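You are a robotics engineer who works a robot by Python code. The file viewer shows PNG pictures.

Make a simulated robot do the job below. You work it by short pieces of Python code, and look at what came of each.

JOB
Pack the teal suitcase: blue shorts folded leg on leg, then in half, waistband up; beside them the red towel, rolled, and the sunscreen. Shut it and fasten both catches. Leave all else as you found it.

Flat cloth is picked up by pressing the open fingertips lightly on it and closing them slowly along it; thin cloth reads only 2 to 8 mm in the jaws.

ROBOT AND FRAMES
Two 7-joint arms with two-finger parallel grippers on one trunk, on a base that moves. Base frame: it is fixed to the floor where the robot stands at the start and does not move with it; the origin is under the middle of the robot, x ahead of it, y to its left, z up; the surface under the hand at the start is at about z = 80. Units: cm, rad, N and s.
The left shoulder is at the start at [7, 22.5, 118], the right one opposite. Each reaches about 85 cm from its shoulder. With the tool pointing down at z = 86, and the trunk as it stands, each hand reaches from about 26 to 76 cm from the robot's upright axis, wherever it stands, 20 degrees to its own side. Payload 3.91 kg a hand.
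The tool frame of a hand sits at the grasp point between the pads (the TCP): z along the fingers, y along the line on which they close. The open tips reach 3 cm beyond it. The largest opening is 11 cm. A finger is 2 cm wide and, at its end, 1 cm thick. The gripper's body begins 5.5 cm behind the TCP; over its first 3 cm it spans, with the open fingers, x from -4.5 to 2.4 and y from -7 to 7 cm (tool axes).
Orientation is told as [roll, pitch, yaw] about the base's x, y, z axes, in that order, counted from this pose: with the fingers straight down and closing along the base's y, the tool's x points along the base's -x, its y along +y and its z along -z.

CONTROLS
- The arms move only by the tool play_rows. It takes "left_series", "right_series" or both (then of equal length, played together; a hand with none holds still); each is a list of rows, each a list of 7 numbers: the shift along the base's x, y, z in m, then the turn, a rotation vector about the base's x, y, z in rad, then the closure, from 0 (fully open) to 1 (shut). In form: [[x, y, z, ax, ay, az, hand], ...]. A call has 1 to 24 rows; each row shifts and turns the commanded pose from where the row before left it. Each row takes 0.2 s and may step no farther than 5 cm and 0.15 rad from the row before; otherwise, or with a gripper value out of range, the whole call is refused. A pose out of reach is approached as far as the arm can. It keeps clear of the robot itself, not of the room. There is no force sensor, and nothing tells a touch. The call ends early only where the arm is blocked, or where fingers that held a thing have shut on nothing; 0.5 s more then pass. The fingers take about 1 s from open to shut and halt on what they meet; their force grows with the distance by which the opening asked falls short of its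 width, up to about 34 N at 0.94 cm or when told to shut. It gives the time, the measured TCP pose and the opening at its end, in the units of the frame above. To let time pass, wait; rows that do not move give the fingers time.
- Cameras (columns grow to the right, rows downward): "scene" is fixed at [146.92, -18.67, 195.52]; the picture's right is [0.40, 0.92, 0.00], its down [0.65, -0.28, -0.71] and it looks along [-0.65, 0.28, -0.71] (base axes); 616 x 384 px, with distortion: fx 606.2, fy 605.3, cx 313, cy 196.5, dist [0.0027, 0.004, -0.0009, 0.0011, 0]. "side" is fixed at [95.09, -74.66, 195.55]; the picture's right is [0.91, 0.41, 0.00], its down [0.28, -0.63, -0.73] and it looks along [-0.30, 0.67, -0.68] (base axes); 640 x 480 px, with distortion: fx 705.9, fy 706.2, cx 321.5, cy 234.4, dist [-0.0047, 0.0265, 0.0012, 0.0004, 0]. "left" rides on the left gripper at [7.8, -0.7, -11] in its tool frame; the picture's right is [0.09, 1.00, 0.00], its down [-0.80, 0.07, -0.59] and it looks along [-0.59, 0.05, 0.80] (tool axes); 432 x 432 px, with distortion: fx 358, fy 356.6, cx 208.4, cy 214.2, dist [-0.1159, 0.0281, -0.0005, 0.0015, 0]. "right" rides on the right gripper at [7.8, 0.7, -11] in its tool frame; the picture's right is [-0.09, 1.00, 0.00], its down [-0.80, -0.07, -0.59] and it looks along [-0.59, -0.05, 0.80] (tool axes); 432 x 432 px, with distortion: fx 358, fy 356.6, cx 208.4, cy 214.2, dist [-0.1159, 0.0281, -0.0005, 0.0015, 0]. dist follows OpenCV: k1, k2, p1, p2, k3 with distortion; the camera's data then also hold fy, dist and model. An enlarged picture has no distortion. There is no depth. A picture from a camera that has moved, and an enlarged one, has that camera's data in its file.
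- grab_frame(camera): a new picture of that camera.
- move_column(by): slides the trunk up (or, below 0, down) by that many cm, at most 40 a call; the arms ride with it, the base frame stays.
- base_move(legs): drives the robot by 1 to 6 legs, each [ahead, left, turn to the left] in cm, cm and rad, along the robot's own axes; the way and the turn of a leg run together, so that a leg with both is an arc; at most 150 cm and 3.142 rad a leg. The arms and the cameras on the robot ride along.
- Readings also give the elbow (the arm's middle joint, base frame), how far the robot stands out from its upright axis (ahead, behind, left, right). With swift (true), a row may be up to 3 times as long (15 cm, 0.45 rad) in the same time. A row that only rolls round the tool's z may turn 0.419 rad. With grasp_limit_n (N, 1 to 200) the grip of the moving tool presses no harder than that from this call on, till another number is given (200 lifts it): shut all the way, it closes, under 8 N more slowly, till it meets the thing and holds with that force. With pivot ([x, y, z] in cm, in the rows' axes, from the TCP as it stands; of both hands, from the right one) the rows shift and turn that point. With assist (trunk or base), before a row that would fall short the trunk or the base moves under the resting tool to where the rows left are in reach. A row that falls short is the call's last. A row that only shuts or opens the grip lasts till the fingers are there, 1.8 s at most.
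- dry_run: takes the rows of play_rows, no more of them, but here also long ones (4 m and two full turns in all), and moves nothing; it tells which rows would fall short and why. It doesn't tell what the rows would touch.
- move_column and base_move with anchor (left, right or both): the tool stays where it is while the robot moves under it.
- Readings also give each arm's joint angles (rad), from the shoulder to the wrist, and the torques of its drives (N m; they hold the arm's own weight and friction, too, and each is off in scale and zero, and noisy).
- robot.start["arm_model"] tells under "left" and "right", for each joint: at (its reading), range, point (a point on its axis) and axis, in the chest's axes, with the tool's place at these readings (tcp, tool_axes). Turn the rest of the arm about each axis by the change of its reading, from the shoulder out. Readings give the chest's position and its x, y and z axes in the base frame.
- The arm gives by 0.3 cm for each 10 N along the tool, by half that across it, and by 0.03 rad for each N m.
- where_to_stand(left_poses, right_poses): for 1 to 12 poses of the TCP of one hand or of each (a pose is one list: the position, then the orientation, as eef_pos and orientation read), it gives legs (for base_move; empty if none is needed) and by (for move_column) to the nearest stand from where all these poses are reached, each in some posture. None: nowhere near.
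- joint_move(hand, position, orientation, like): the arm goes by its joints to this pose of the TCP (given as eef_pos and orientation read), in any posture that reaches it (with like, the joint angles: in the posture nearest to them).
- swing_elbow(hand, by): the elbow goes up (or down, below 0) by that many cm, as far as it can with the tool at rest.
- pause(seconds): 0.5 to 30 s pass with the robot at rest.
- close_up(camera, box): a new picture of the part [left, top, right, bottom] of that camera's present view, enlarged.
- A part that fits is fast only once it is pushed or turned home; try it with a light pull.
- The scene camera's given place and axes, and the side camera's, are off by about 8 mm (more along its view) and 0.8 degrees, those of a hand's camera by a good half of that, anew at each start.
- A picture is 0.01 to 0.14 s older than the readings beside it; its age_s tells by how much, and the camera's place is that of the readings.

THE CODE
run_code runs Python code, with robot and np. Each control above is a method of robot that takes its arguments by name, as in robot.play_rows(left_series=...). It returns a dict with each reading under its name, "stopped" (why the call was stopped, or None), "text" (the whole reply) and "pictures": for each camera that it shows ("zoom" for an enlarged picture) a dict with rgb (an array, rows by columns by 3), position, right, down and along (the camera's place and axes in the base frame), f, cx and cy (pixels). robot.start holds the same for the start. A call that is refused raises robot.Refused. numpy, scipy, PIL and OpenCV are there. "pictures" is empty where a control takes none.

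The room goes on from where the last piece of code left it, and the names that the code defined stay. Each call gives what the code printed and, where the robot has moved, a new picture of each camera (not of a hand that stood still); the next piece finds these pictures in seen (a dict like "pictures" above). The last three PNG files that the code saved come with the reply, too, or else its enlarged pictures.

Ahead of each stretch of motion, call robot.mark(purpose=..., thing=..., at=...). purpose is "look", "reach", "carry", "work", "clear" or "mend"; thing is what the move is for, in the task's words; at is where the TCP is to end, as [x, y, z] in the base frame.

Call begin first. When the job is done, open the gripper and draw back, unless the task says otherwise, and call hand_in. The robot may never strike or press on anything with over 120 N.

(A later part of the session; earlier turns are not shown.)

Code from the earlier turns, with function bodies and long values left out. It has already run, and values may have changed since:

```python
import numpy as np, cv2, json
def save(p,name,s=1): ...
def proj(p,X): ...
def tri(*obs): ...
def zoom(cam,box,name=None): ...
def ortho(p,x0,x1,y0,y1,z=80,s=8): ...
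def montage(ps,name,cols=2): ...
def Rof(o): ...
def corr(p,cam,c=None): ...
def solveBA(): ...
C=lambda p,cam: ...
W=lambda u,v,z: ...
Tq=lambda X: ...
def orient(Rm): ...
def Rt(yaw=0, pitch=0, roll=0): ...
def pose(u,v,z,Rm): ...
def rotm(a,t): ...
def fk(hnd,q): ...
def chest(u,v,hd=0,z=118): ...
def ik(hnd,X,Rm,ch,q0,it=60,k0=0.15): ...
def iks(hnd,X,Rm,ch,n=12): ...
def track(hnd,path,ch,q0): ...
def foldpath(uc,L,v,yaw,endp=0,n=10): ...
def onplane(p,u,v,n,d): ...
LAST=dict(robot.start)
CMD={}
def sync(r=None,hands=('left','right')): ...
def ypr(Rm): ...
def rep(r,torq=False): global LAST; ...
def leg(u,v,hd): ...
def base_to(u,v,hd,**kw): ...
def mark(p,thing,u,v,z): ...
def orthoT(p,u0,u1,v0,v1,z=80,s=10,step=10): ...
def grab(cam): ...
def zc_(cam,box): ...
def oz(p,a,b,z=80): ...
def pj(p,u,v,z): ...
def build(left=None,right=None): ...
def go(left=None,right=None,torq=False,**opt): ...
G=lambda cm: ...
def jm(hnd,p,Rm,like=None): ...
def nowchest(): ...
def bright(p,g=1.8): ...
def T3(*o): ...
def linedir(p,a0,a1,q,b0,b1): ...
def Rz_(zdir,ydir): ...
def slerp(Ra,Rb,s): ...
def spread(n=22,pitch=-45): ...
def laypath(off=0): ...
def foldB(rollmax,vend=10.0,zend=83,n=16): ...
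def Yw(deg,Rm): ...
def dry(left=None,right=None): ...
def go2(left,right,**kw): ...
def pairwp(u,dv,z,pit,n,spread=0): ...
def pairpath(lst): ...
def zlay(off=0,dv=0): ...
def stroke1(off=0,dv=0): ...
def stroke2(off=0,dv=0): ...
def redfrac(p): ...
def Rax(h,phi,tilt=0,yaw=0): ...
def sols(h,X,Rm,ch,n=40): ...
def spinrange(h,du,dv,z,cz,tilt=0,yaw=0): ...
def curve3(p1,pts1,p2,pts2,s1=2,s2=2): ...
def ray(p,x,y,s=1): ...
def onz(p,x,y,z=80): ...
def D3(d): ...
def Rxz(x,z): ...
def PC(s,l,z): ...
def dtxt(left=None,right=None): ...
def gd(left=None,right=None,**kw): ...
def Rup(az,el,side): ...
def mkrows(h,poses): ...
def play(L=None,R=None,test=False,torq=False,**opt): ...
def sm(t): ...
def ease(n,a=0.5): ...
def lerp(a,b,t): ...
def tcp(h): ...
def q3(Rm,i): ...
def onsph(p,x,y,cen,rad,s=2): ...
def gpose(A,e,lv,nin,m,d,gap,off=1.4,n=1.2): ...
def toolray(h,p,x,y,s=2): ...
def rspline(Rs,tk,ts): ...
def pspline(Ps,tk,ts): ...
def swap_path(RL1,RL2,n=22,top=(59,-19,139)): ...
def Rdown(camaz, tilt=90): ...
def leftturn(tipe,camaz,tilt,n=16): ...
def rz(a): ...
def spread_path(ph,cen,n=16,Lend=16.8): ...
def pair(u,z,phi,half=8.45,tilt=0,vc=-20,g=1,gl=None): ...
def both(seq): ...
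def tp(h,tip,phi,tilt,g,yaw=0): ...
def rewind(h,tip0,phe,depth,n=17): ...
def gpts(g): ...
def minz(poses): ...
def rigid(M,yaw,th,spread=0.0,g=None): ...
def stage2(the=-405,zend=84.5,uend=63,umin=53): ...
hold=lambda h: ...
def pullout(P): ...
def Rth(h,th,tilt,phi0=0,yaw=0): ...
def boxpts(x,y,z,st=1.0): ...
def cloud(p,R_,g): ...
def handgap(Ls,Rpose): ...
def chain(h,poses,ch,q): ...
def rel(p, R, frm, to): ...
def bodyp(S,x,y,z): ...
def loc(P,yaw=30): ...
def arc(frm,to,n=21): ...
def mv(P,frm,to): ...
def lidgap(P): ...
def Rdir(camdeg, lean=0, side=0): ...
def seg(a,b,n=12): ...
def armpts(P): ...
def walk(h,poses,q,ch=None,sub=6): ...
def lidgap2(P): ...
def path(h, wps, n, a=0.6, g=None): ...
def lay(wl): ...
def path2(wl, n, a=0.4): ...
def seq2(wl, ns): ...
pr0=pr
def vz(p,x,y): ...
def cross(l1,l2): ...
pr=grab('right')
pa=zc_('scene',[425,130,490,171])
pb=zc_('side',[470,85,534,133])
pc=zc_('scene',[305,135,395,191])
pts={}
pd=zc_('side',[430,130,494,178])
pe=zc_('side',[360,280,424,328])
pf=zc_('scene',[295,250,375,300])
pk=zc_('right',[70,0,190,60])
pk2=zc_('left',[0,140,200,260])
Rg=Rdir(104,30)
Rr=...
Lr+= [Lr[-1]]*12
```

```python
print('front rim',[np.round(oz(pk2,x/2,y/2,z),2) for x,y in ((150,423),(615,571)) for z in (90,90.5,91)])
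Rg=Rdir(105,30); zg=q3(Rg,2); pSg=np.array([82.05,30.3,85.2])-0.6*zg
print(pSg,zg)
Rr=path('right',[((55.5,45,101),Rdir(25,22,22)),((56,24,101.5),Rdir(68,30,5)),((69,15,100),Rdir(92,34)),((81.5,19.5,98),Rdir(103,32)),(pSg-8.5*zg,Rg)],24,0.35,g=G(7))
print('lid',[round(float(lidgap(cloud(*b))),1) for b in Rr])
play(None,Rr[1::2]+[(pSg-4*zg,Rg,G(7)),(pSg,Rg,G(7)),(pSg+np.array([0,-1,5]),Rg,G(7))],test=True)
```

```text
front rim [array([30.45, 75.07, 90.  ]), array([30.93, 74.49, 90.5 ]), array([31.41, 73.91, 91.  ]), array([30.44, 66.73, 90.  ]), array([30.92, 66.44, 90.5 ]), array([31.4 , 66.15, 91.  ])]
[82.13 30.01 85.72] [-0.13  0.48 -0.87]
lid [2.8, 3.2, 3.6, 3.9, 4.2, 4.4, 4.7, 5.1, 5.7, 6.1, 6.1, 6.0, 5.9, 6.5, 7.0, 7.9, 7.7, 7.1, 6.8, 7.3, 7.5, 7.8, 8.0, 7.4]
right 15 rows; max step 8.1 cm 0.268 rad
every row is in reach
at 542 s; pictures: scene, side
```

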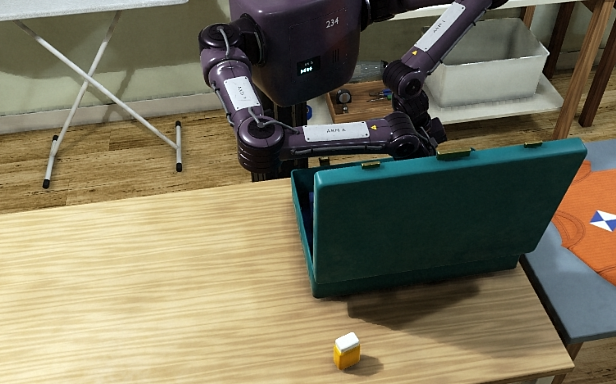

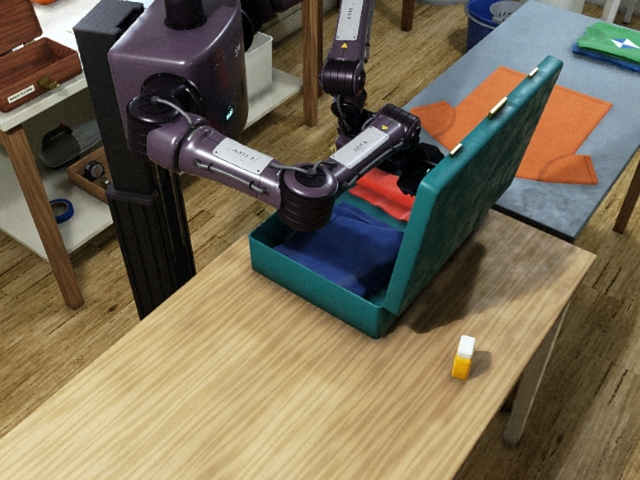

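```python
pSg=np.array([82.1,30.1,85.1])
Rr=path('right',[((55.5,45,101),Rdir(25,22,22)),((56,24,101.5),Rdir(68,30,5)),((69,15,100),Rdir(92,34)),((81.5,19.5,98),Rdir(103,32)),(pSg-9*zg,Rg)],24,0.35,g=G(7))
Lr=path('left',[((36.5,66,101),Rdir(0,8,10)),((37,73,108),Rdir(0,20,0))],12,0.6,g=G(8.5)); Lr+= [Lr[-1]]*12
mark('reach','sunscreen',*pSg)
r=play(Lr,Rr)
pr=grab('right'); save(pr,'a.png',2)
p=zc_('side',[320,130,440,220]); save(bright(p,1.4),'b.png',2)
```

```text
left 24 rows; max step 2.0 cm 0.055 rad
right 24 rows; max step 4.3 cm 0.135 rad
L uvz [ 36.94  73.12 108.03] ypr [-179.8  -20.2    0.3] gap 8.49 err [-0.06  0.12  0.03] q [ 2.51  1.33 -2.23  2.26 -1.33  0.15 -1.05] elb [  1.  83. 130.]
R uvz [83.29 25.88 92.95] ypr [-76.7   7.5  29.2] gap 7.07 err [0.03 0.13 0.06] q [ 1.57  0.44 -2.31  0.43 -0.88  1.15 -2.63] elb [ 54.  13. 122.]
t 548.1 base [ 8.83 30.95] 23.4 chest z 123.61
at 548 s; pictures: scene, right, left, side, a.png, b.png
```

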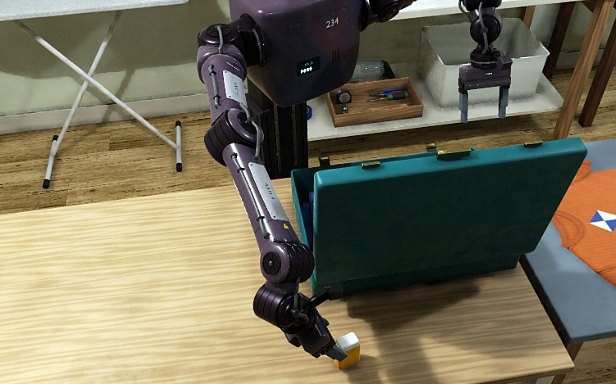

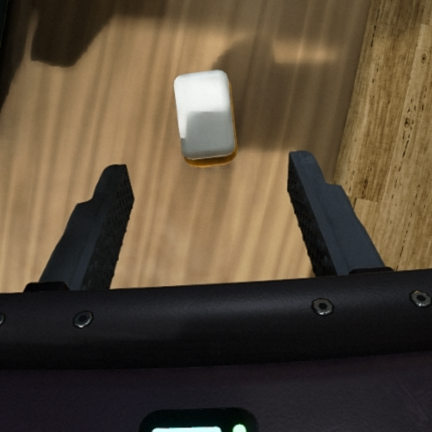

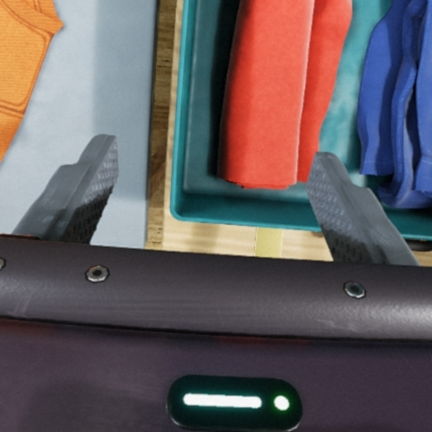

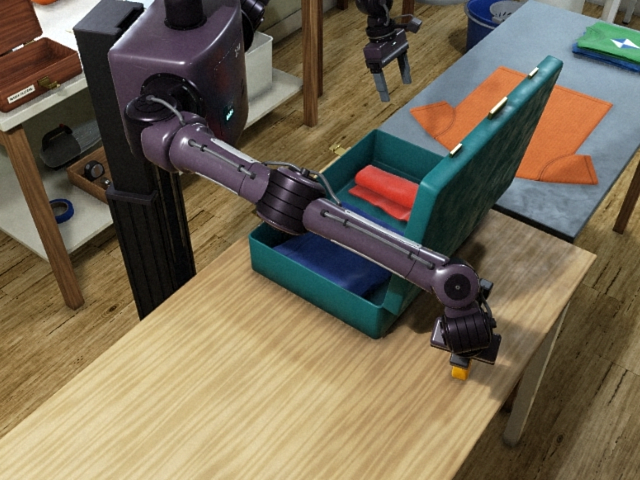

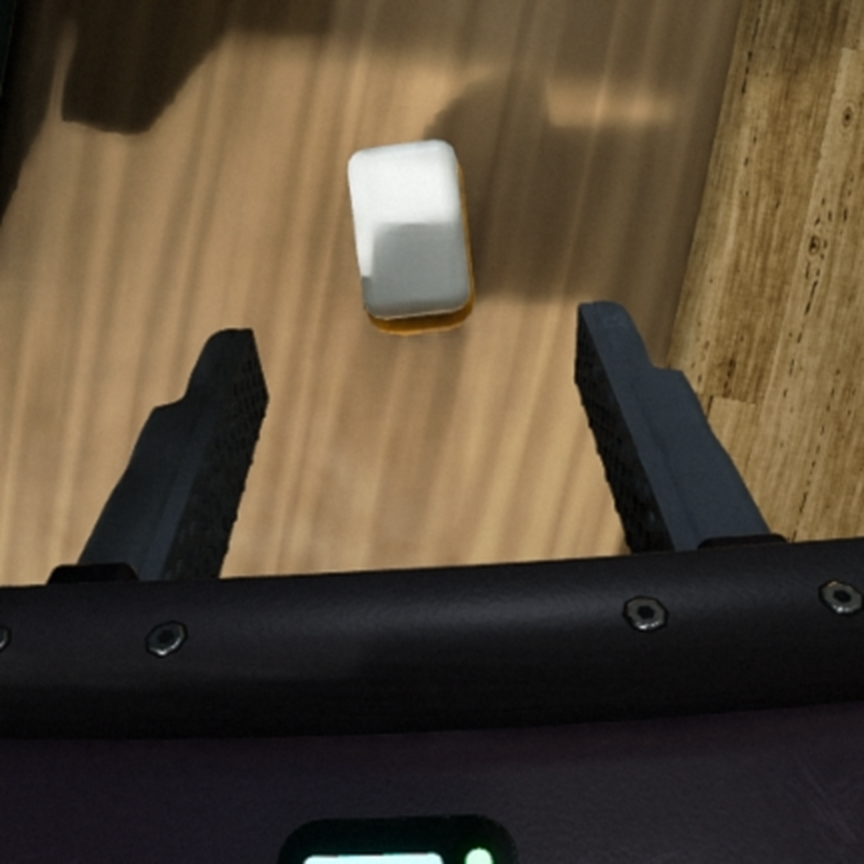

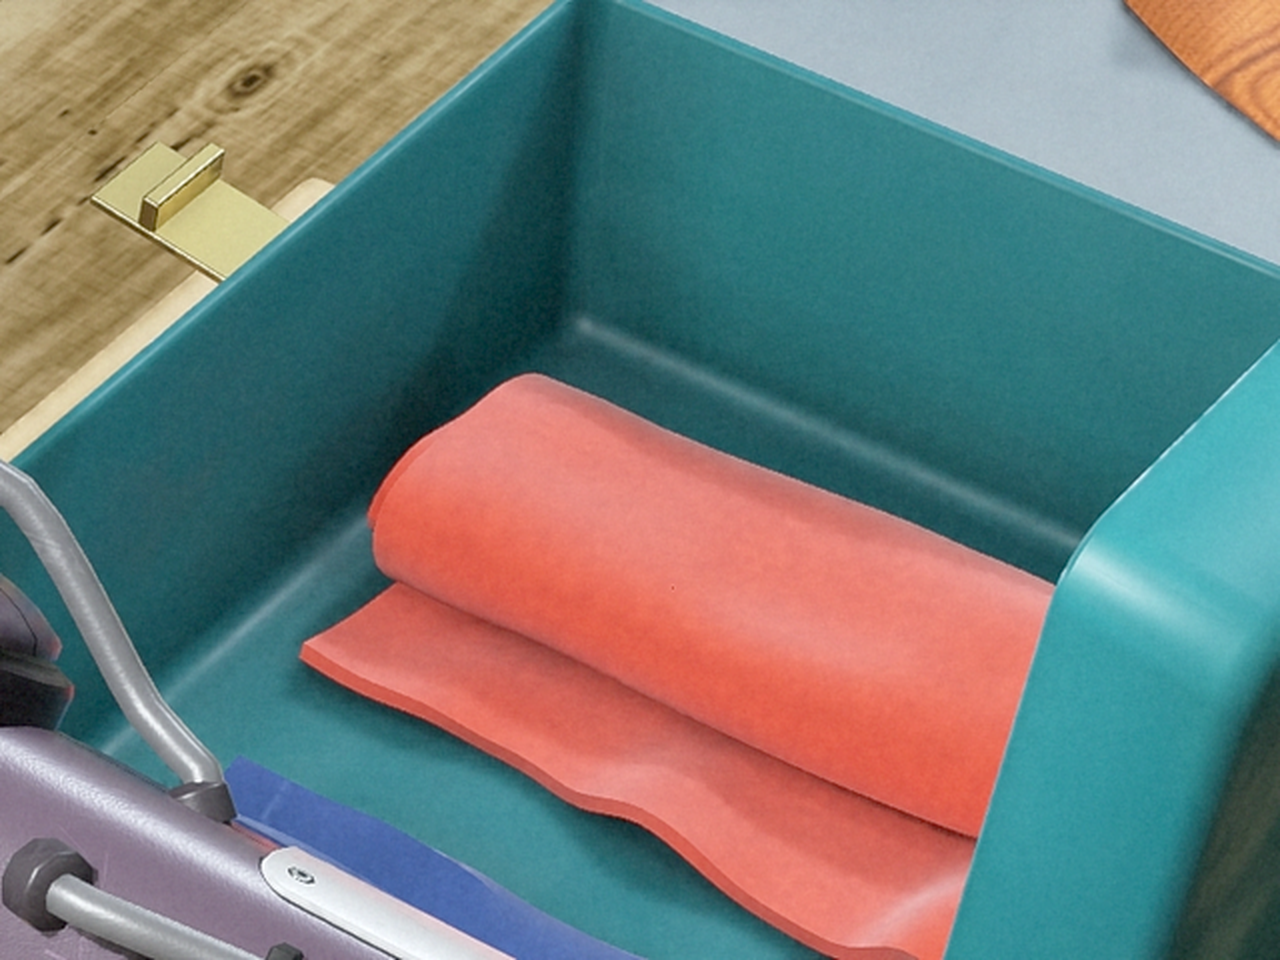

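```python
cs=np.array([oz(pr,x/2,y/2,87.9) for x,y in ((348,152),(452,139),(470,308),(366,320))]); print(np.round(cs,2),cs.mean(0))
dl=(cs[0]-cs[3]+cs[1]-cs[2])/2; print(np.degrees(np.arctan2(dl[1],dl[0])),np.linalg.norm(dl),np.linalg.norm(cs[0]-cs[1]))
qR=np.array(LAST['right_joint angles'])
o=walk('right',[(tcp('right'),Rg),(pSg-4*zg,Rg),(pSg,Rg)],qR)
for x in o:
    A=armpts(x[3]); print(np.round(x[0],2),np.round(Tq(x[3][3])),'axis to lid %.1f'%lidgap(A))
```

```text
[[80.07 31.85 87.9 ]
 [82.6  32.63 87.9 ]
 [83.88 28.53 87.9 ]
 [81.32 27.73 87.9 ]] [81.97 30.18 87.9 ]
107.045742615267 4.300760742776147 2.654499933185464
[ 1.5   0.44 -2.37  0.48 -0.56  1.12 -2.35] [ 54.  13. 120.] axis to lid 9.6
[ 1.4   0.37 -2.39  0.4  -0.44  1.12 -2.25] [ 53.  15. 118.] axis to lid 7.8
at 548 s; pictures: none, as the robot has not moved
```

```python
Rg=Rdir(106,30); zg=q3(Rg,2); pSg=np.array([82.03,30.0,85.1])
Rr=path('right',[(pSg-4.5*zg,Rg),(pSg,Rg)],7,0.7,g=G(5.5))
Rr+=[(pSg,Rg,G(0))]
r=play(None,Rr,grasp_limit_n=8)
pa=zc_('scene',[290,290,410,365]); save(pa,'a.png',2)
```

```text
right 8 rows; max step 1.7 cm 0.006 rad
L uvz [ 36.92  73.15 108.03] ypr [-179.8  -20.2    0.3] gap 8.49 err [-0.08  0.15  0.03] q [ 2.51  1.33 -2.23  2.26 -1.33  0.15 -1.05] elb [  1.  83. 130.]
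R uvz [82.09 30.1  85.14] ypr [-75.8   8.   29.1] gap 3.16 err [0.06 0.1  0.04] q [ 1.38  0.34 -2.33  0.31 -0.6   1.14 -2.42] elb [ 53.  16. 117.]
t 552.4 base [ 8.83 30.95] 23.4 chest z 123.63
at 552 s; pictures: scene, right, side, a.png
```

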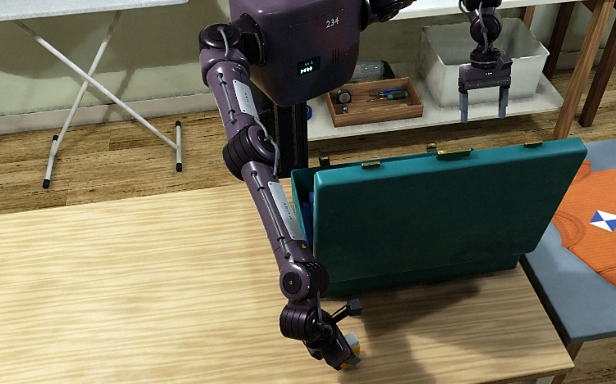

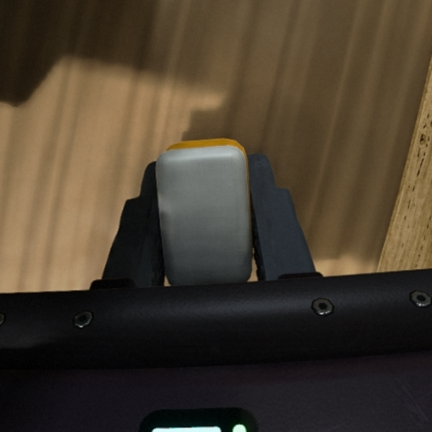

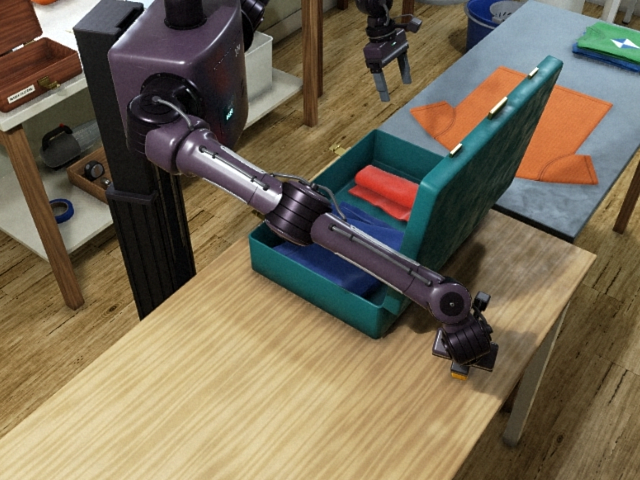

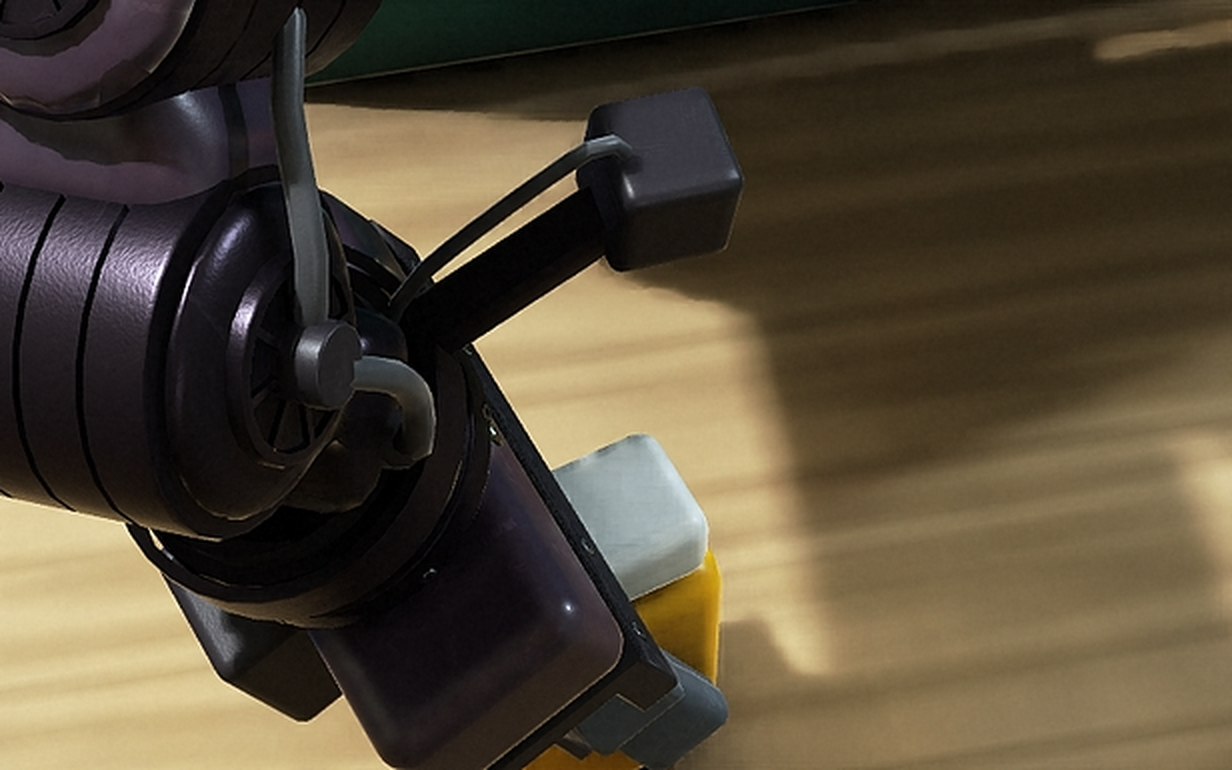

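```python
pPut=np.array([59.8,58.0,85.55]); Rp0=Rdir(0,30)
wps=[((82,27.5,91),Rdir(104,30)),((79.5,19,97),Rdir(98,30)),((68,15,99.5),Rdir(85,30)),((56.5,24,100),Rdir(58,30)),((56,43,99),Rdir(20,30)),((58.8,56.5,95),Rdir(2,30)),((59.7,58,91),Rp0)]
Rr=path('right',wps,30,0.4)
def bottle(p,R):
    a=q3(R,0); a=np.array([a[0],a[1],0]); a/=np.linalg.norm(a); b=np.array([-a[1],a[0],0])
    return np.array([p+a*(0.2+i*2.5)+b*j*1.6+np.array([0,0,k]) for i in (-1,1) for j in (-1,1) for k in (-5.05,3.1)])
print('lid',[round(float(lidgap(np.vstack([cloud(*b),bottle(b[0],b[1])]))),1) for b in Rr])
print('bottom z',[round(float(b[0][2]-5.05),1) for b in Rr])
print('left gap',min(handgap([Lr[-1]],b)[0] for b in Rr))
o=walk('right',[(tcp('right'),Rg)]+wps+[(pPut,Rp0)],np.array(LAST['right_joint angles']))
for x in o: print(np.round(x[0],2),np.round(Tq(x[3][3])),'axis to lid %.1f'%lidgap(armpts(x[3])))
play(None,Rr+[(pPut+np.array([0,0,2]),Rp0,1),(pPut,Rp0,1)],test=True)
```

```text
lid [6.5, 6.2, 6.0, 5.9, 6.4, 6.3, 6.0, 5.8, 5.6, 6.3, 7.0, 7.1, 6.6, 6.6, 6.7, 6.8, 6.8, 6.8, 6.8, 6.8, 6.8, 6.8, 6.7, 6.2, 5.5, 4.9, 4.3, 4.2, 3.9, 3.5]
bottom z [81.9, 83.7, 85.5, 87.2, 88.8, 90.3, 91.6, 92.5, 93.2, 93.9, 94.3, 94.5, 94.7, 94.8, 94.9, 94.9, 94.9, 94.8, 94.7, 94.5, 94.2, 94.0, 93.6, 93.1, 92.4, 91.5, 90.6, 89.6, 87.8, 86.0]
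left gap 8.8
[ 1.59  0.52 -2.33  0.63 -0.67  1.04 -2.41] [ 54.  11. 123.] axis to lid 10.7
[ 1.81  0.85 -2.24  0.98 -0.93  0.86 -2.54] [ 52.   1. 128.] axis to lid 16.6
[ 1.8   1.44 -1.86  1.69 -1.13  0.4  -2.31] [ 41. -12. 125.] axis to lid 18.0
[ 1.59  1.55 -1.62  2.35 -1.03 -0.12 -1.41] [ 38. -14. 124.] axis to lid 17.3
[ 1.76  0.48 -1.81  2.01 -1.37 -0.43  0.01] [ 54.  13. 129.] axis to lid 18.4
[ 1.74 -0.12 -1.98  1.27 -1.31 -0.22  0.21] [ 49.  29. 128.] axis to lid 15.5
[ 1.59 -0.18 -1.96  1.07 -1.3  -0.32  0.12] [ 48.  31. 124.] axis to lid 14.1
[ 1.39 -0.18 -1.85  0.94 -1.25 -0.52 -0.03] [ 48.  31. 118.] axis to lid 13.3
right 32 rows; max step 3.9 cm 0.114 rad
every row is in reach
at 552 s; pictures: scene, side
```

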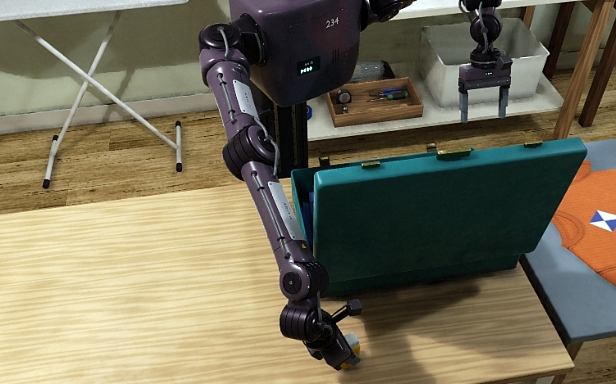

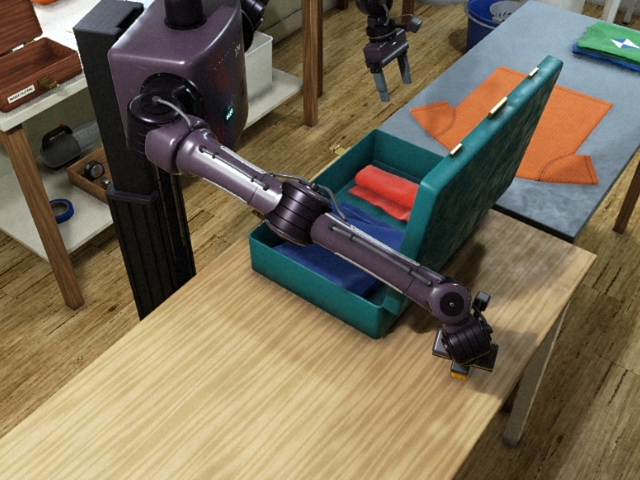

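```python
Rr=path('right',wps,24,0.35)
mark('carry','sunscreen',*pPut)
r=play(None,Rr)
pr=grab('right'); save(bright(pr,1.4),'a.png',2)
```

```text
right 24 rows; max step 4.7 cm 0.139 rad
L uvz [ 36.89  73.19 107.98] ypr [-179.8  -20.2    0.3] gap 8.49 err [-0.11  0.19 -0.02] q [ 2.51  1.33 -2.23  2.26 -1.33  0.15 -1.05] elb [  1.  83. 130.]
R uvz [59.55 58.16 91.07] ypr [-179.5  -29.7    0.1] gap 3.16 err [-0.15  0.16  0.07] q [ 1.7  -0.23 -2.11  1.12 -1.22 -0.16  0.22] elb [ 47.  32. 126.]
t 557.7 base [ 8.83 30.95] 23.4 chest z 123.64
at 558 s; pictures: scene, right, side, a.png
```

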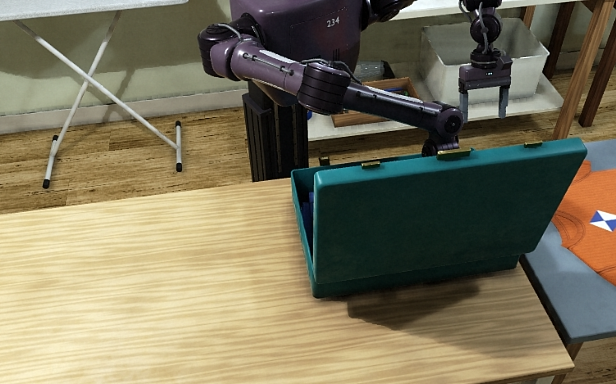

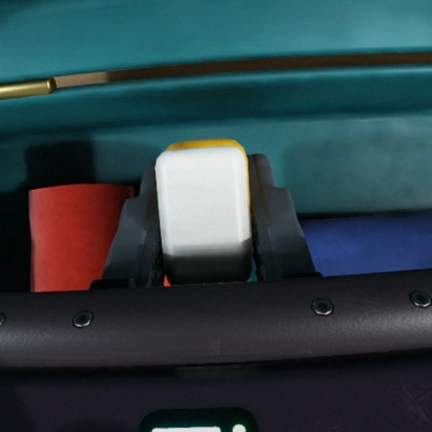

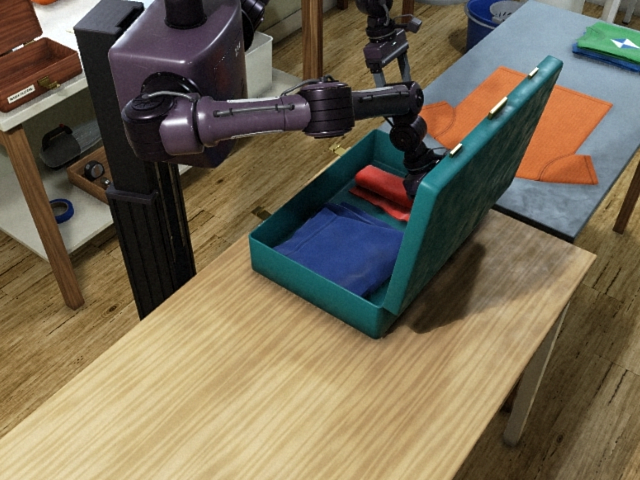

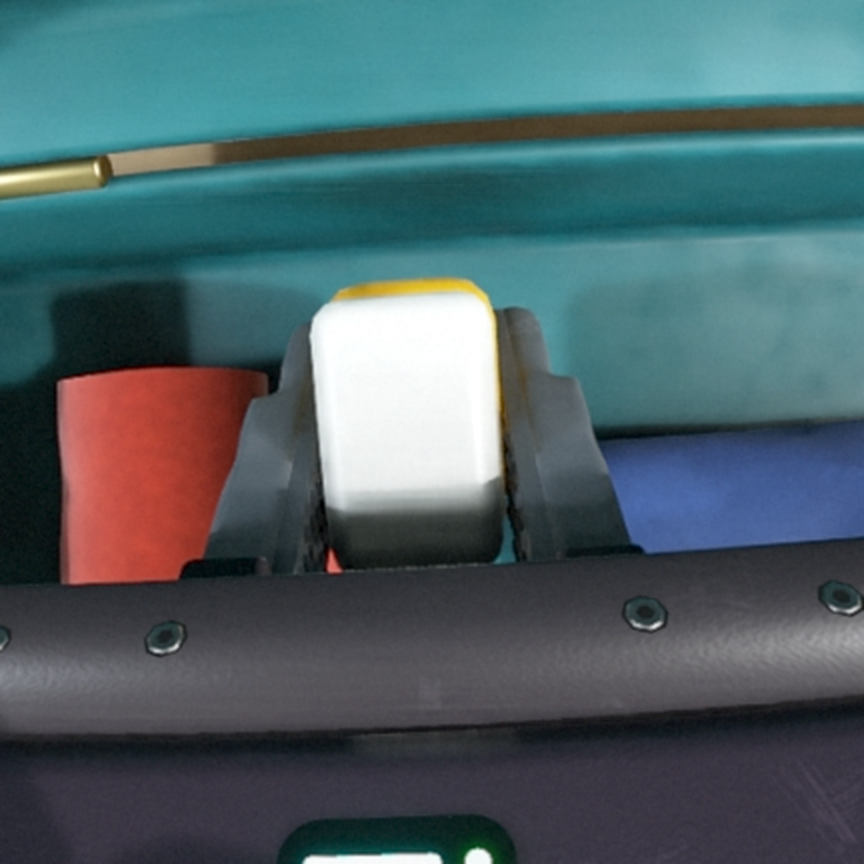

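```python
pPut=np.array([59.8,57.8,85.5])
Rr=path('right',[(pPut,Rp0)],6,0.9)
t0=np.array(LAST['right_joint torques'])
r=play(None,Rr,torq=True)
print(np.round(t0,1))
pr=grab('right'); save(bright(pr,1.4),'a.png',2)
```

```text
right 6 rows; max step 1.3 cm 0.000 rad
L uvz [ 36.86  73.21 107.98] ypr [-179.9  -20.2    0.2] gap 8.49 err [-0.14  0.21 -0.02] q [ 2.5   1.33 -2.23  2.26 -1.33  0.14 -1.05] elb [  1.  83. 130.]
   tq [8.51, -10.77, 9.62, -3.11, 0.55, -0.22, 0.04]
R uvz [59.68 57.93 85.6 ] ypr [-179.8  -29.9   -0.1] gap 3.16 err [-0.12  0.13  0.1 ] q [ 1.54 -0.24 -2.11  1.   -1.17 -0.27  0.15] elb [ 47.  32. 122.]
   tq [15.96, 1.38, 4.28, -2.27, -0.24, -0.57, -0.01]
t 560.0 base [ 8.82 30.95] 23.4 chest z 123.68
[17.9  2.1  6.  -2.8 -0.2 -0.6 -0. ]
at 560 s; pictures: scene, right, side, a.png
```

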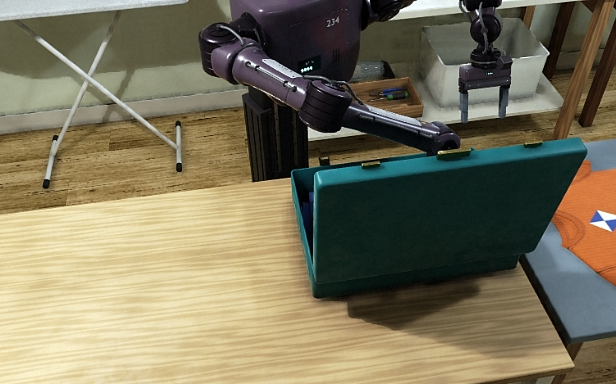

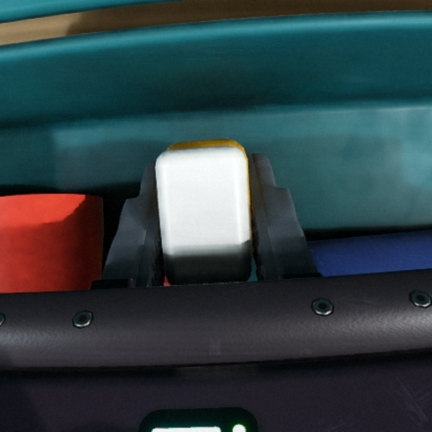

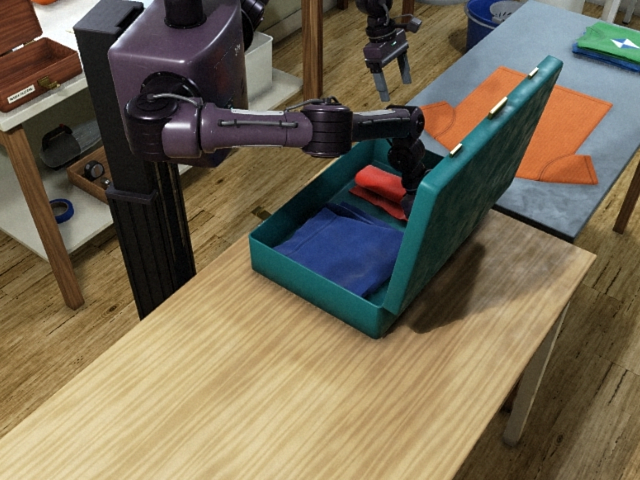

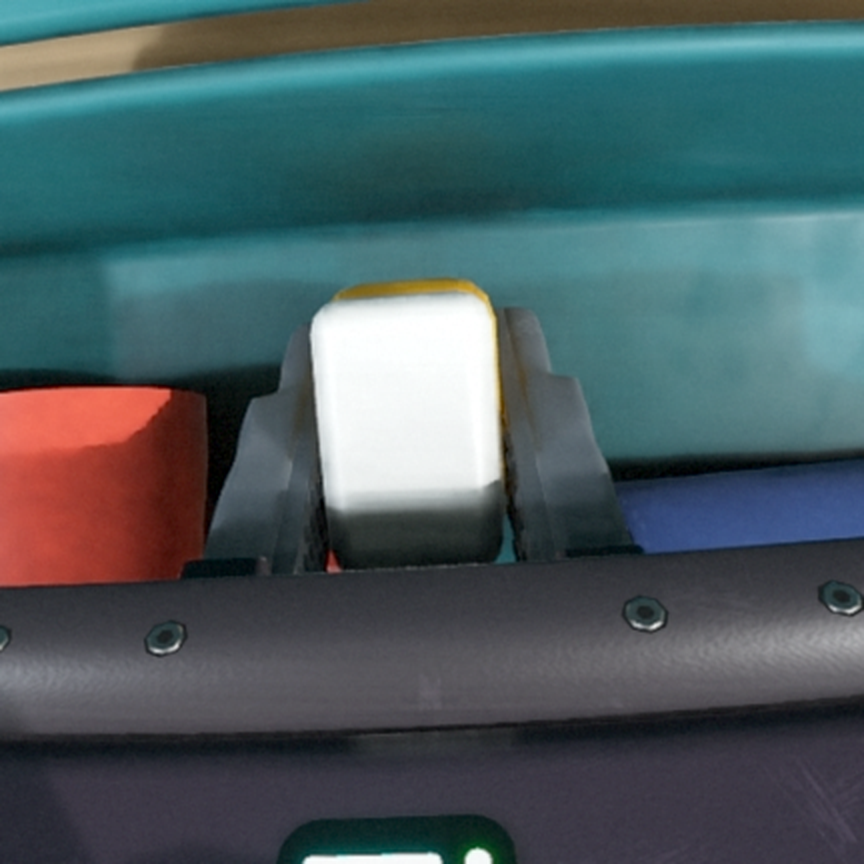

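```python
zp=q3(Rp0,2)
Rr=[(pPut+np.array([0,0,-0.08]),Rp0,1.0),(pPut+np.array([0,0,-0.08]),Rp0,G(5.6))]
for f in ease(6,0.7): Rr.append((pPut+np.array([-3.5,0,10.5])*f,Rp0,G(5.6)))
mark('clear','sunscreen',*Rr[-1][0])
r=play(None,Rr)
pr=grab('right'); save(bright(pr,1.4),'a.png',2)
```

```text
right 8 rows; max step 2.4 cm 0.000 rad
L uvz [ 36.91  73.22 107.96] ypr [-179.9  -20.2    0.2] gap 8.49 err [-0.09  0.22 -0.04] q [ 2.5   1.32 -2.23  2.26 -1.33  0.15 -1.05] elb [  1.  83. 130.]
R uvz [56.25 57.85 96.01] ypr [-179.7  -29.9   -0.1] gap 5.55 err [-0.05  0.05  0.01] q [ 1.79 -0.21 -1.99  1.26 -1.35 -0.16  0.31] elb [ 47.  31. 129.]
t 562.5 base [ 8.82 30.95] 23.4 chest z 123.64
at 562 s; pictures: scene, right, side, a.png
```

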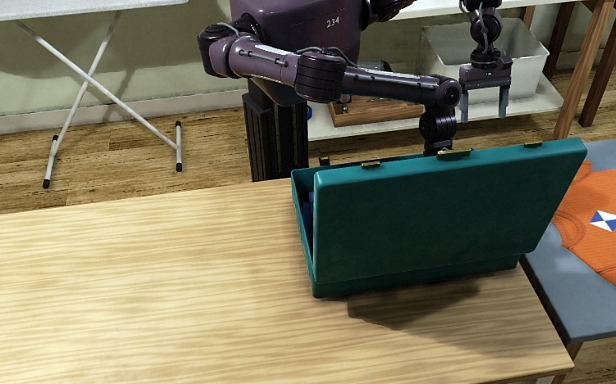

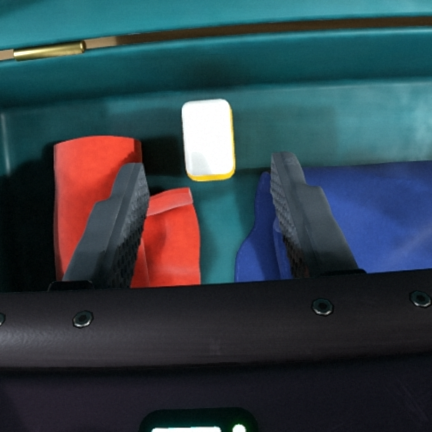

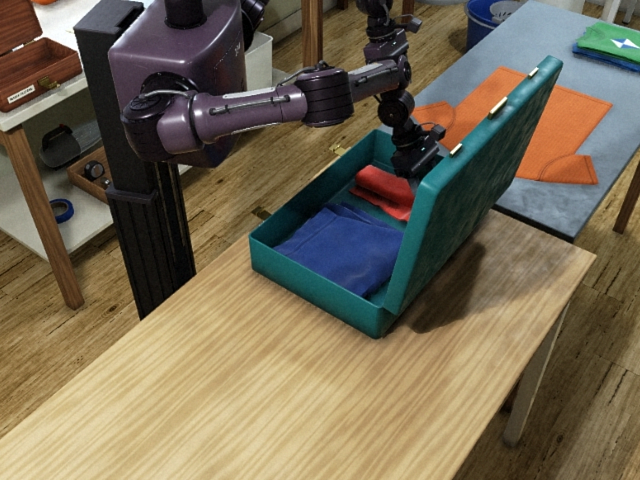

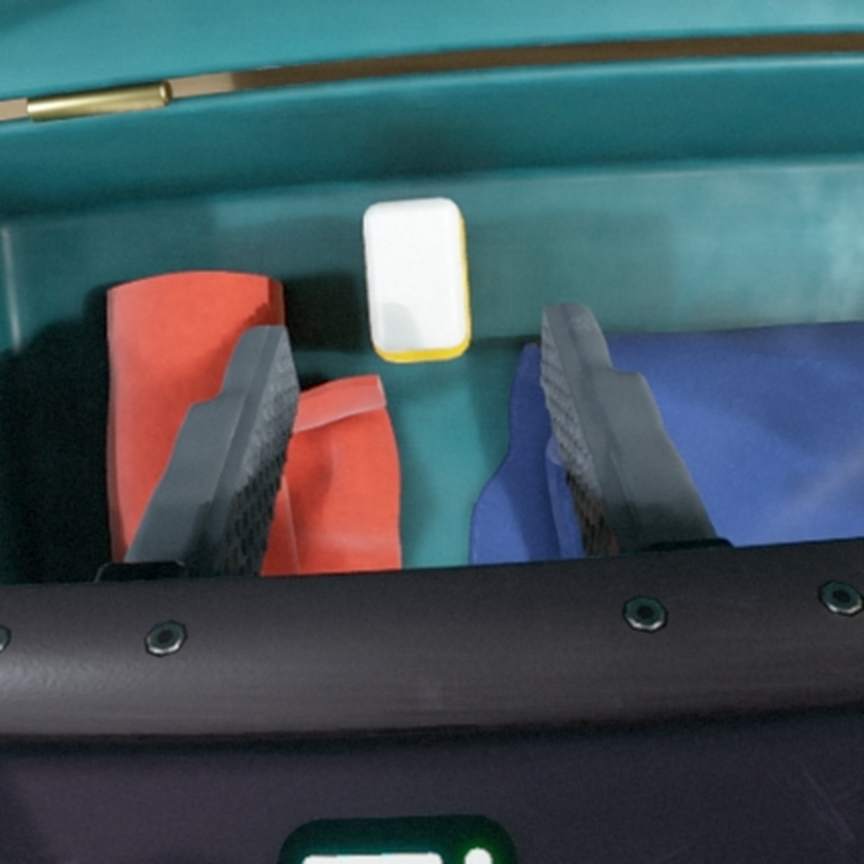

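```python
print(LAST['trunk travel left (down, up)'])
HG=np.array([64.9,90.35]); tabc=np.array([71.27,126.05])
d=tabc-HG; rT=np.linalg.norm(d); th0=np.degrees(np.arctan2(d[1],-d[0])); print(rT,th0)
def lidpose(th,al,r=None,v=50.9,yaw=0):
    r=r or rT; c=np.array([HG[0]-r*np.cos(np.radians(th)),v,HG[1]+r*np.sin(np.radians(th))])
    R=Rdir(yaw,90-al); return c-2.55*q3(R,2),R
arcp=[lidpose(th,al) for th,al in zip(np.linspace(th0,2,8),np.linspace(70,22,8))]
qL=np.array(LAST['left_joint angles'])
for S,cz in (([8.82,30.95,23.4],138),([8.82,30.95,23.4],144),([2,38,10],140),([-2,36,0],140),([2,44,0],140)):
    ch=chest(*S,cz); print(S,cz)
    pre=arcp[0][0]+np.array([-3,0,6])
    st,Rst=rel(tcp('left')+np.array([0,0,cz-123.64]),CMD['left'][1],np.array([8.82,30.95,23.4]),np.array(S,float))
    o=walk('left',[(st,Rst),(pre,arcp[0][1])]+arcp,qL,ch,4)
    for x in o: print('  ',np.round(x[0],2),'%.1f'%x[1],np.round(Tq(x[3][3])),np.round(Tq(x[3][5])))
```

```text
[-73.2, 20.8]
36.26385114683767 100.11689482755102
[8.82, 30.95, 23.4] 138
   [ 2.21 -0.09 -2.02  0.96 -1.22  0.6  -0.85] 0.0 [ 30.  60. 155.] [ 61.  51. 152.]
   [ 2.06 -0.16 -2.06  0.83 -1.16  0.54 -0.88] 0.0 [ 33.  59. 151.] [ 64.  51. 146.]
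   [ 2.14  0.24 -1.85  1.56 -1.15  0.18 -0.6 ] 0.0 [ 27.  69. 154.] [ 53.  51. 146.]
   [ 2.17  0.48 -1.8   2.06 -1.15 -0.05 -0.37] 0.0 [ 22.  75. 153.] [ 42.  51. 143.]
   [ 2.15  0.61 -1.82  2.45 -1.17 -0.33 -0.14] 0.0 [ 20.  77. 152.] [ 32.  51. 137.]
   [ 1.61  0.53 -1.7   2.45 -1.45 -0.84 -0.07] 5.9 [ 26.  77. 139.] [ 29.  49. 129.]
   [ 1.    0.66 -1.89  2.45 -1.45 -1.79  0.12] 4.4 [ 19.  78. 124.] [ 17.  49. 116.]
   [ 1.29  0.31 -2.55  2.38 -1.13 -1.96  0.18] 0.5 [ 28.  73. 129.] [ 12.  51. 111.]
   [ 1.06  0.18 -2.55  2.01 -1.26 -1.96  0.38] 3.2 [ 28.  68. 122.] [ 13.  49. 102.]
[8.82, 30.95, 23.4] 144
   [ 2.1  -0.03 -1.98  1.07 -1.17  0.44 -0.79] 0.0 [ 31.  62. 159.] [ 61.  51. 152.]
   [ 1.94 -0.11 -2.    0.9  -1.13  0.37 -0.87] 0.0 [ 34.  61. 154.] [ 64.  51. 146.]
   [ 1.99  0.26 -1.84  1.59 -1.13  0.03 -0.61] 0.0 [ 29.  71. 156.] [ 53.  51. 146.]
   [ 2.    0.48 -1.82  2.07 -1.12 -0.23 -0.39] 0.0 [ 25.  76. 155.] [ 42.  51. 143.]
   [ 1.93  0.59 -1.88  2.42 -1.14 -0.57 -0.21] 0.0 [ 23.  78. 153.] [ 32.  51. 137.]
   [ 0.79  0.66 -1.19  2.48 -1.45 -1.26 -0.31] 4.3 [ 16.  77. 127.] [ 26.  48. 131.]
   [ 1.39  0.39 -2.36  2.45 -1.34 -1.7   0.23] 0.0 [ 28.  75. 138.] [ 16.  51. 121.]
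   [ 1.12  0.25 -2.53  2.14 -1.33 -1.98  0.39] 0.9 [ 27.  71. 130.] [ 12.  50. 111.]
   [ 0.87  0.11 -2.53  1.71 -1.45 -1.98  0.6 ] 3.0 [ 25.  65. 123.] [ 12.  48. 102.]
[2, 38, 10] 140
   [ 2.12 -0.09 -2.11  0.78 -1.26  0.58 -0.83] 0.0 [ 31.  62. 155.] [ 61.  51. 152.]
   [ 1.96 -0.18 -2.17  0.59 -1.19  0.56 -0.86] 0.0 [ 33.  59. 150.] [ 64.  51. 146.]
   [ 2.07  0.26 -1.88  1.44 -1.21  0.1  -0.54] 0.0 [ 30.  72. 154.] [ 53.  51. 146.]
   [ 2.13  0.44 -1.86  1.95 -1.2  -0.12 -0.24] 0.0 [ 27.  77. 154.] [ 42.  51. 143.]
   [ 2.15  0.47 -1.92  2.32 -1.23 -0.38  0.09] 0.0 [ 26.  77. 155.] [ 32.  51. 137.]
   [ 2.03  0.15 -2.05  2.49 -1.44 -0.71  0.65] 0.9 [ 31.  69. 153.] [ 24.  50. 130.]
   [ 2.02 -0.38 -2.37  2.48 -1.44 -0.88  1.25] 2.4 [ 32.  54. 151.] [ 19.  52. 123.]
   [ 1.77 -0.38 -2.45  2.29 -1.44 -0.96  1.14] 6.2 [ 34.  54. 144.] [ 19.  50. 118.]
   [ 1.48 -0.38 -2.45  1.97 -1.44 -1.01  0.92] 11.3 [ 34.  54. 136.] [ 20.  44. 111.]
[-2, 36, 0] 140
   [ 2.1   0.14 -2.13  0.8  -1.31  0.5  -0.9 ] 0.0 [ 31.  61. 154.] [ 61.  51. 152.]
   [ 1.94  0.06 -2.14  0.61 -1.24  0.47 -0.95] 0.0 [ 33.  59. 150.] [ 64.  51. 146.]
   [ 2.06  0.5  -1.91  1.46 -1.25  0.06 -0.61] 0.0 [ 29.  71. 152.] [ 53.  51. 146.]
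   [ 2.12  0.71 -1.9   1.97 -1.25 -0.16 -0.33] 0.0 [ 26.  77. 152.] [ 42.  51. 143.]
   [ 2.11  0.78 -1.95  2.35 -1.29 -0.43 -0.03] 0.0 [ 25.  78. 151.] [ 32.  51. 137.]
   [ 1.94  0.53 -2.09  2.48 -1.45 -0.81  0.44] 2.2 [ 30.  72. 149.] [ 25.  50. 129.]
   [ 1.99 -0.38 -2.54  2.48 -1.45 -0.86  1.45] 2.2 [ 31.  47. 150.] [ 19.  50. 122.]
   [ 1.81 -0.38 -2.54  2.33 -1.45 -0.84  1.36] 6.1 [ 32.  47. 145.] [ 18.  47. 118.]
   [ 1.58 -0.38 -2.54  2.06 -1.45 -0.84  1.19] 10.7 [ 32.  47. 139.] [ 18.  43. 112.]
[2, 44, 0] 140
   [ 2.16  0.08 -2.07  0.99 -1.3   0.47 -0.66] 0.0 [ 34.  67. 156.] [ 61.  51. 152.]
   [ 2.02  0.04 -2.09  0.87 -1.23  0.4  -0.7 ] 0.0 [ 37.  66. 152.] [ 64.  51. 146.]
   [ 2.13  0.34 -1.93  1.55 -1.24  0.09 -0.36] 0.0 [ 34.  75. 155.] [ 53.  51. 146.]
   [ 2.21  0.44 -1.93  2.02 -1.25 -0.1  -0.02] 0.0 [ 32.  78. 156.] [ 42.  51. 143.]
   [ 2.27  0.33 -1.98  2.36 -1.28 -0.29  0.41] 0.0 [ 32.  75. 158.] [ 32.  51. 137.]
   [ 2.23 -0.16 -2.06  2.46 -1.45 -0.43  1.09] 1.1 [ 33.  60. 157.] [ 24.  50. 130.]
   [ 2.05 -0.35 -2.24  2.46 -1.45 -0.65  1.3 ] 3.7 [ 34.  55. 152.] [ 21.  52. 124.]
   [ 1.75 -0.35 -2.4   2.25 -1.45 -0.83  1.19] 6.8 [ 37.  55. 144.] [ 21.  51. 118.]
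   [ 1.35 -0.35 -2.4   1.8  -1.45 -0.98  0.89] 11.5 [ 36.  55. 133.] [ 21.  43. 109.]
at 562 s; pictures: none, as the robot has not moved
```

```python
S1n=np.array([8.82,30.95,23.4])
def test(S,cz,a0,a1,yaw=0):
    ch=chest(*S,cz); print(S,cz,a0,a1)
    arcp=[lidpose(th,al) for th,al in zip(np.linspace(th0,2,7),np.linspace(a0,a1,7))]
    pre=arcp[0][0]+np.array([-4,0,5])
    st,Rst=rel(tcp('left')+np.array([0,0,cz-123.64]),CMD['left'][1],S1n,np.array(S,float))
    ex=[((21,60,93),Rdir(0,52)),((23,65.5,87.5),Rdir(0,58)),((26.5,65.5,94),Rdir(0,58)),((20,50,96),Rdir(-15,55)),((23,37,87.5),Rdir(-20,58)),((26.5,37,94),Rdir(-20,58))]
    o=walk('left',[(st,Rst),(pre,arcp[0][1])]+arcp+ex,qL,ch,4)
    for x in o: print('  ',np.round(x[0],2),'%.1f'%x[1],np.round(Tq(x[3][3])),np.round(Tq(x[3][5])))
test([-6,47,0],133,50,50)
test([-9,47,0],133,42,50)
test([-9,47,0],126,42,50)
```

```text
[-6, 47, 0] 133 50 50
   [ 2.14  0.03 -1.97  0.89 -1.18  0.15 -0.66] 0.0 [ 27.  69. 149.] [ 53.  51. 148.]
   [ 1.96 -0.05 -1.92  0.64 -1.13  0.07 -0.81] 0.0 [ 29.  66. 144.] [ 57.  51. 143.]
   [ 2.07  0.24 -1.79  1.33 -1.27 -0.12 -0.48] 0.0 [ 27.  75. 147.] [ 47.  51. 143.]
   [ 2.21  0.35 -1.85  1.8  -1.3  -0.12 -0.12] 0.0 [ 25.  78. 150.] [ 37.  51. 140.]
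   [ 2.29  0.31 -1.92  2.15 -1.27 -0.16  0.24] 0.0 [ 23.  77. 152.] [ 28.  51. 135.]
   [ 2.26  0.11 -2.01  2.35 -1.25 -0.3   0.62] 0.0 [ 25.  71. 152.] [ 21.  51. 128.]
   [ 2.06 -0.21 -2.17  2.33 -1.29 -0.52  0.95] 0.0 [ 27.  62. 146.] [ 17.  51. 118.]
   [ 1.64 -0.28 -2.37  2.1  -1.4  -0.81  0.99] 0.0 [ 29.  60. 134.] [ 15.  51. 108.]
   [ 1.78 -0.38 -2.48  2.34 -1.4  -0.78  1.29] 5.3 [ 28.  57. 137.] [ 12.  57. 111.]
   [ 1.78 -0.38 -2.48  2.3  -1.4  -0.71  1.28] 11.5 [ 28.  57. 137.] [ 13.  56. 110.]
   [ 1.94 -0.38 -2.48  2.42 -1.4  -0.72  1.35] 8.4 [ 27.  57. 142.] [ 14.  58. 114.]
   [ 1.67 -0.38 -2.48  2.24 -1.4  -1.11  1.01] 4.5 [ 28.  57. 134.] [ 12.  55. 108.]
   [ 1.05 -0.22 -2.29  1.67 -1.06 -1.57  0.04] 0.0 [ 26.  62. 118.] [ 8. 43. 98.]
   [ 1.14 -0.04 -2.08  1.86 -0.99 -1.56 -0.23] 0.0 [ 28.  67. 120.] [ 11.  43. 104.]
[-9, 47, 0] 133 42 50
   [ 2.08  0.07 -1.93  0.91 -1.08 -0.04 -0.67] 0.0 [ 25.  70. 147.] [ 51.  51. 145.]
   [ 1.89 -0.02 -1.83  0.66 -1.02 -0.13 -0.86] 0.0 [ 27.  67. 142.] [ 55.  51. 140.]
   [ 1.97  0.26 -1.69  1.3  -1.24 -0.32 -0.56] 0.0 [ 25.  75. 144.] [ 45.  51. 141.]
   [ 2.09  0.36 -1.78  1.75 -1.32 -0.3  -0.19] 0.0 [ 23.  78. 147.] [ 36.  51. 139.]
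   [ 2.21  0.32 -1.91  2.09 -1.29 -0.29  0.17] 0.0 [ 22.  77. 150.] [ 27.  51. 134.]
   [ 2.2   0.14 -2.03  2.28 -1.27 -0.39  0.53] 0.0 [ 23.  72. 150.] [ 20.  51. 127.]
   [ 2.01 -0.11 -2.19  2.27 -1.28 -0.58  0.8 ] 0.0 [ 25.  65. 145.] [ 16.  51. 118.]
   [ 1.62 -0.13 -2.33  2.05 -1.32 -0.85  0.76] 0.0 [ 28.  64. 133.] [ 15.  51. 108.]
   [ 1.72 -0.38 -2.55  2.27 -1.44 -0.85  1.31] 3.9 [ 25.  58. 136.] [ 10.  57. 109.]
   [ 1.7  -0.38 -2.55  2.2  -1.44 -0.77  1.27] 10.2 [ 25.  58. 135.] [ 11.  56. 108.]
   [ 1.87 -0.38 -2.55  2.33 -1.44 -0.78  1.35] 7.5 [ 25.  58. 140.] [ 13.  58. 112.]
   [ 1.67 -0.38 -2.49  2.21 -1.44 -1.11  1.04] 3.2 [ 25.  57. 134.] [ 10.  55. 108.]
   [ 1.16 -0.27 -2.35  1.65 -1.01 -1.45  0.08] 0.0 [ 24.  60. 120.] [ 8. 43. 98.]
   [ 1.26 -0.07 -2.14  1.84 -0.94 -1.44 -0.19] 0.0 [ 26.  66. 123.] [ 11.  43. 104.]
[-9, 47, 0] 126 42 50
   [ 2.17 -0.04 -1.97  0.69 -1.14  0.13 -0.76] 0.0 [ 23.  67. 142.] [ 51.  51. 145.]
   [ 1.99 -0.16 -1.94  0.39 -1.08  0.1  -0.92] 0.0 [ 25.  63. 138.] [ 55.  51. 140.]
   [ 2.11  0.2  -1.72  1.18 -1.28 -0.17 -0.6 ] 0.0 [ 24.  74. 141.] [ 45.  51. 141.]
   [ 2.26  0.33 -1.79  1.67 -1.33 -0.11 -0.24] 0.0 [ 21.  78. 144.] [ 36.  51. 139.]
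   [ 2.38  0.35 -1.87  2.05 -1.3  -0.09  0.11] 0.0 [ 18.  78. 147.] [ 27.  51. 134.]
   [ 2.39  0.24 -1.93  2.3  -1.27 -0.17  0.45] 0.0 [ 19.  75. 147.] [ 20.  51. 127.]
   [ 2.26 -0.01 -2.05  2.38 -1.24 -0.36  0.76] 0.0 [ 22.  68. 144.] [ 16.  51. 118.]
   [ 1.94 -0.19 -2.25  2.24 -1.28 -0.63  0.88] 0.0 [ 26.  62. 135.] [ 15.  51. 108.]
   [ 1.95 -0.38 -2.45  2.48 -1.45 -0.78  1.41] 2.9 [ 24.  57. 135.] [ 10.  59. 108.]
   [ 1.94 -0.38 -2.45  2.44 -1.45 -0.7   1.39] 8.5 [ 24.  57. 135.] [ 11.  58. 107.]
   [ 2.09 -0.38 -2.45  2.49 -1.45 -0.72  1.46] 6.4 [ 22.  57. 138.] [ 12.  59. 110.]
   [ 2.   -0.38 -2.25  2.44 -1.45 -0.87  1.13] 3.1 [ 23.  57. 136.] [ 10.  55. 109.]
   [ 1.38 -0.38 -2.28  1.79 -1.45 -1.25  0.58] 1.3 [ 25.  57. 120.] [10. 43. 97.]
   [ 1.68 -0.38 -2.18  1.95 -1.45 -1.04  0.64] 0.7 [ 25.  57. 128.] [ 12.  43. 104.]
at 562 s; pictures: none, as the robot has not moved
```

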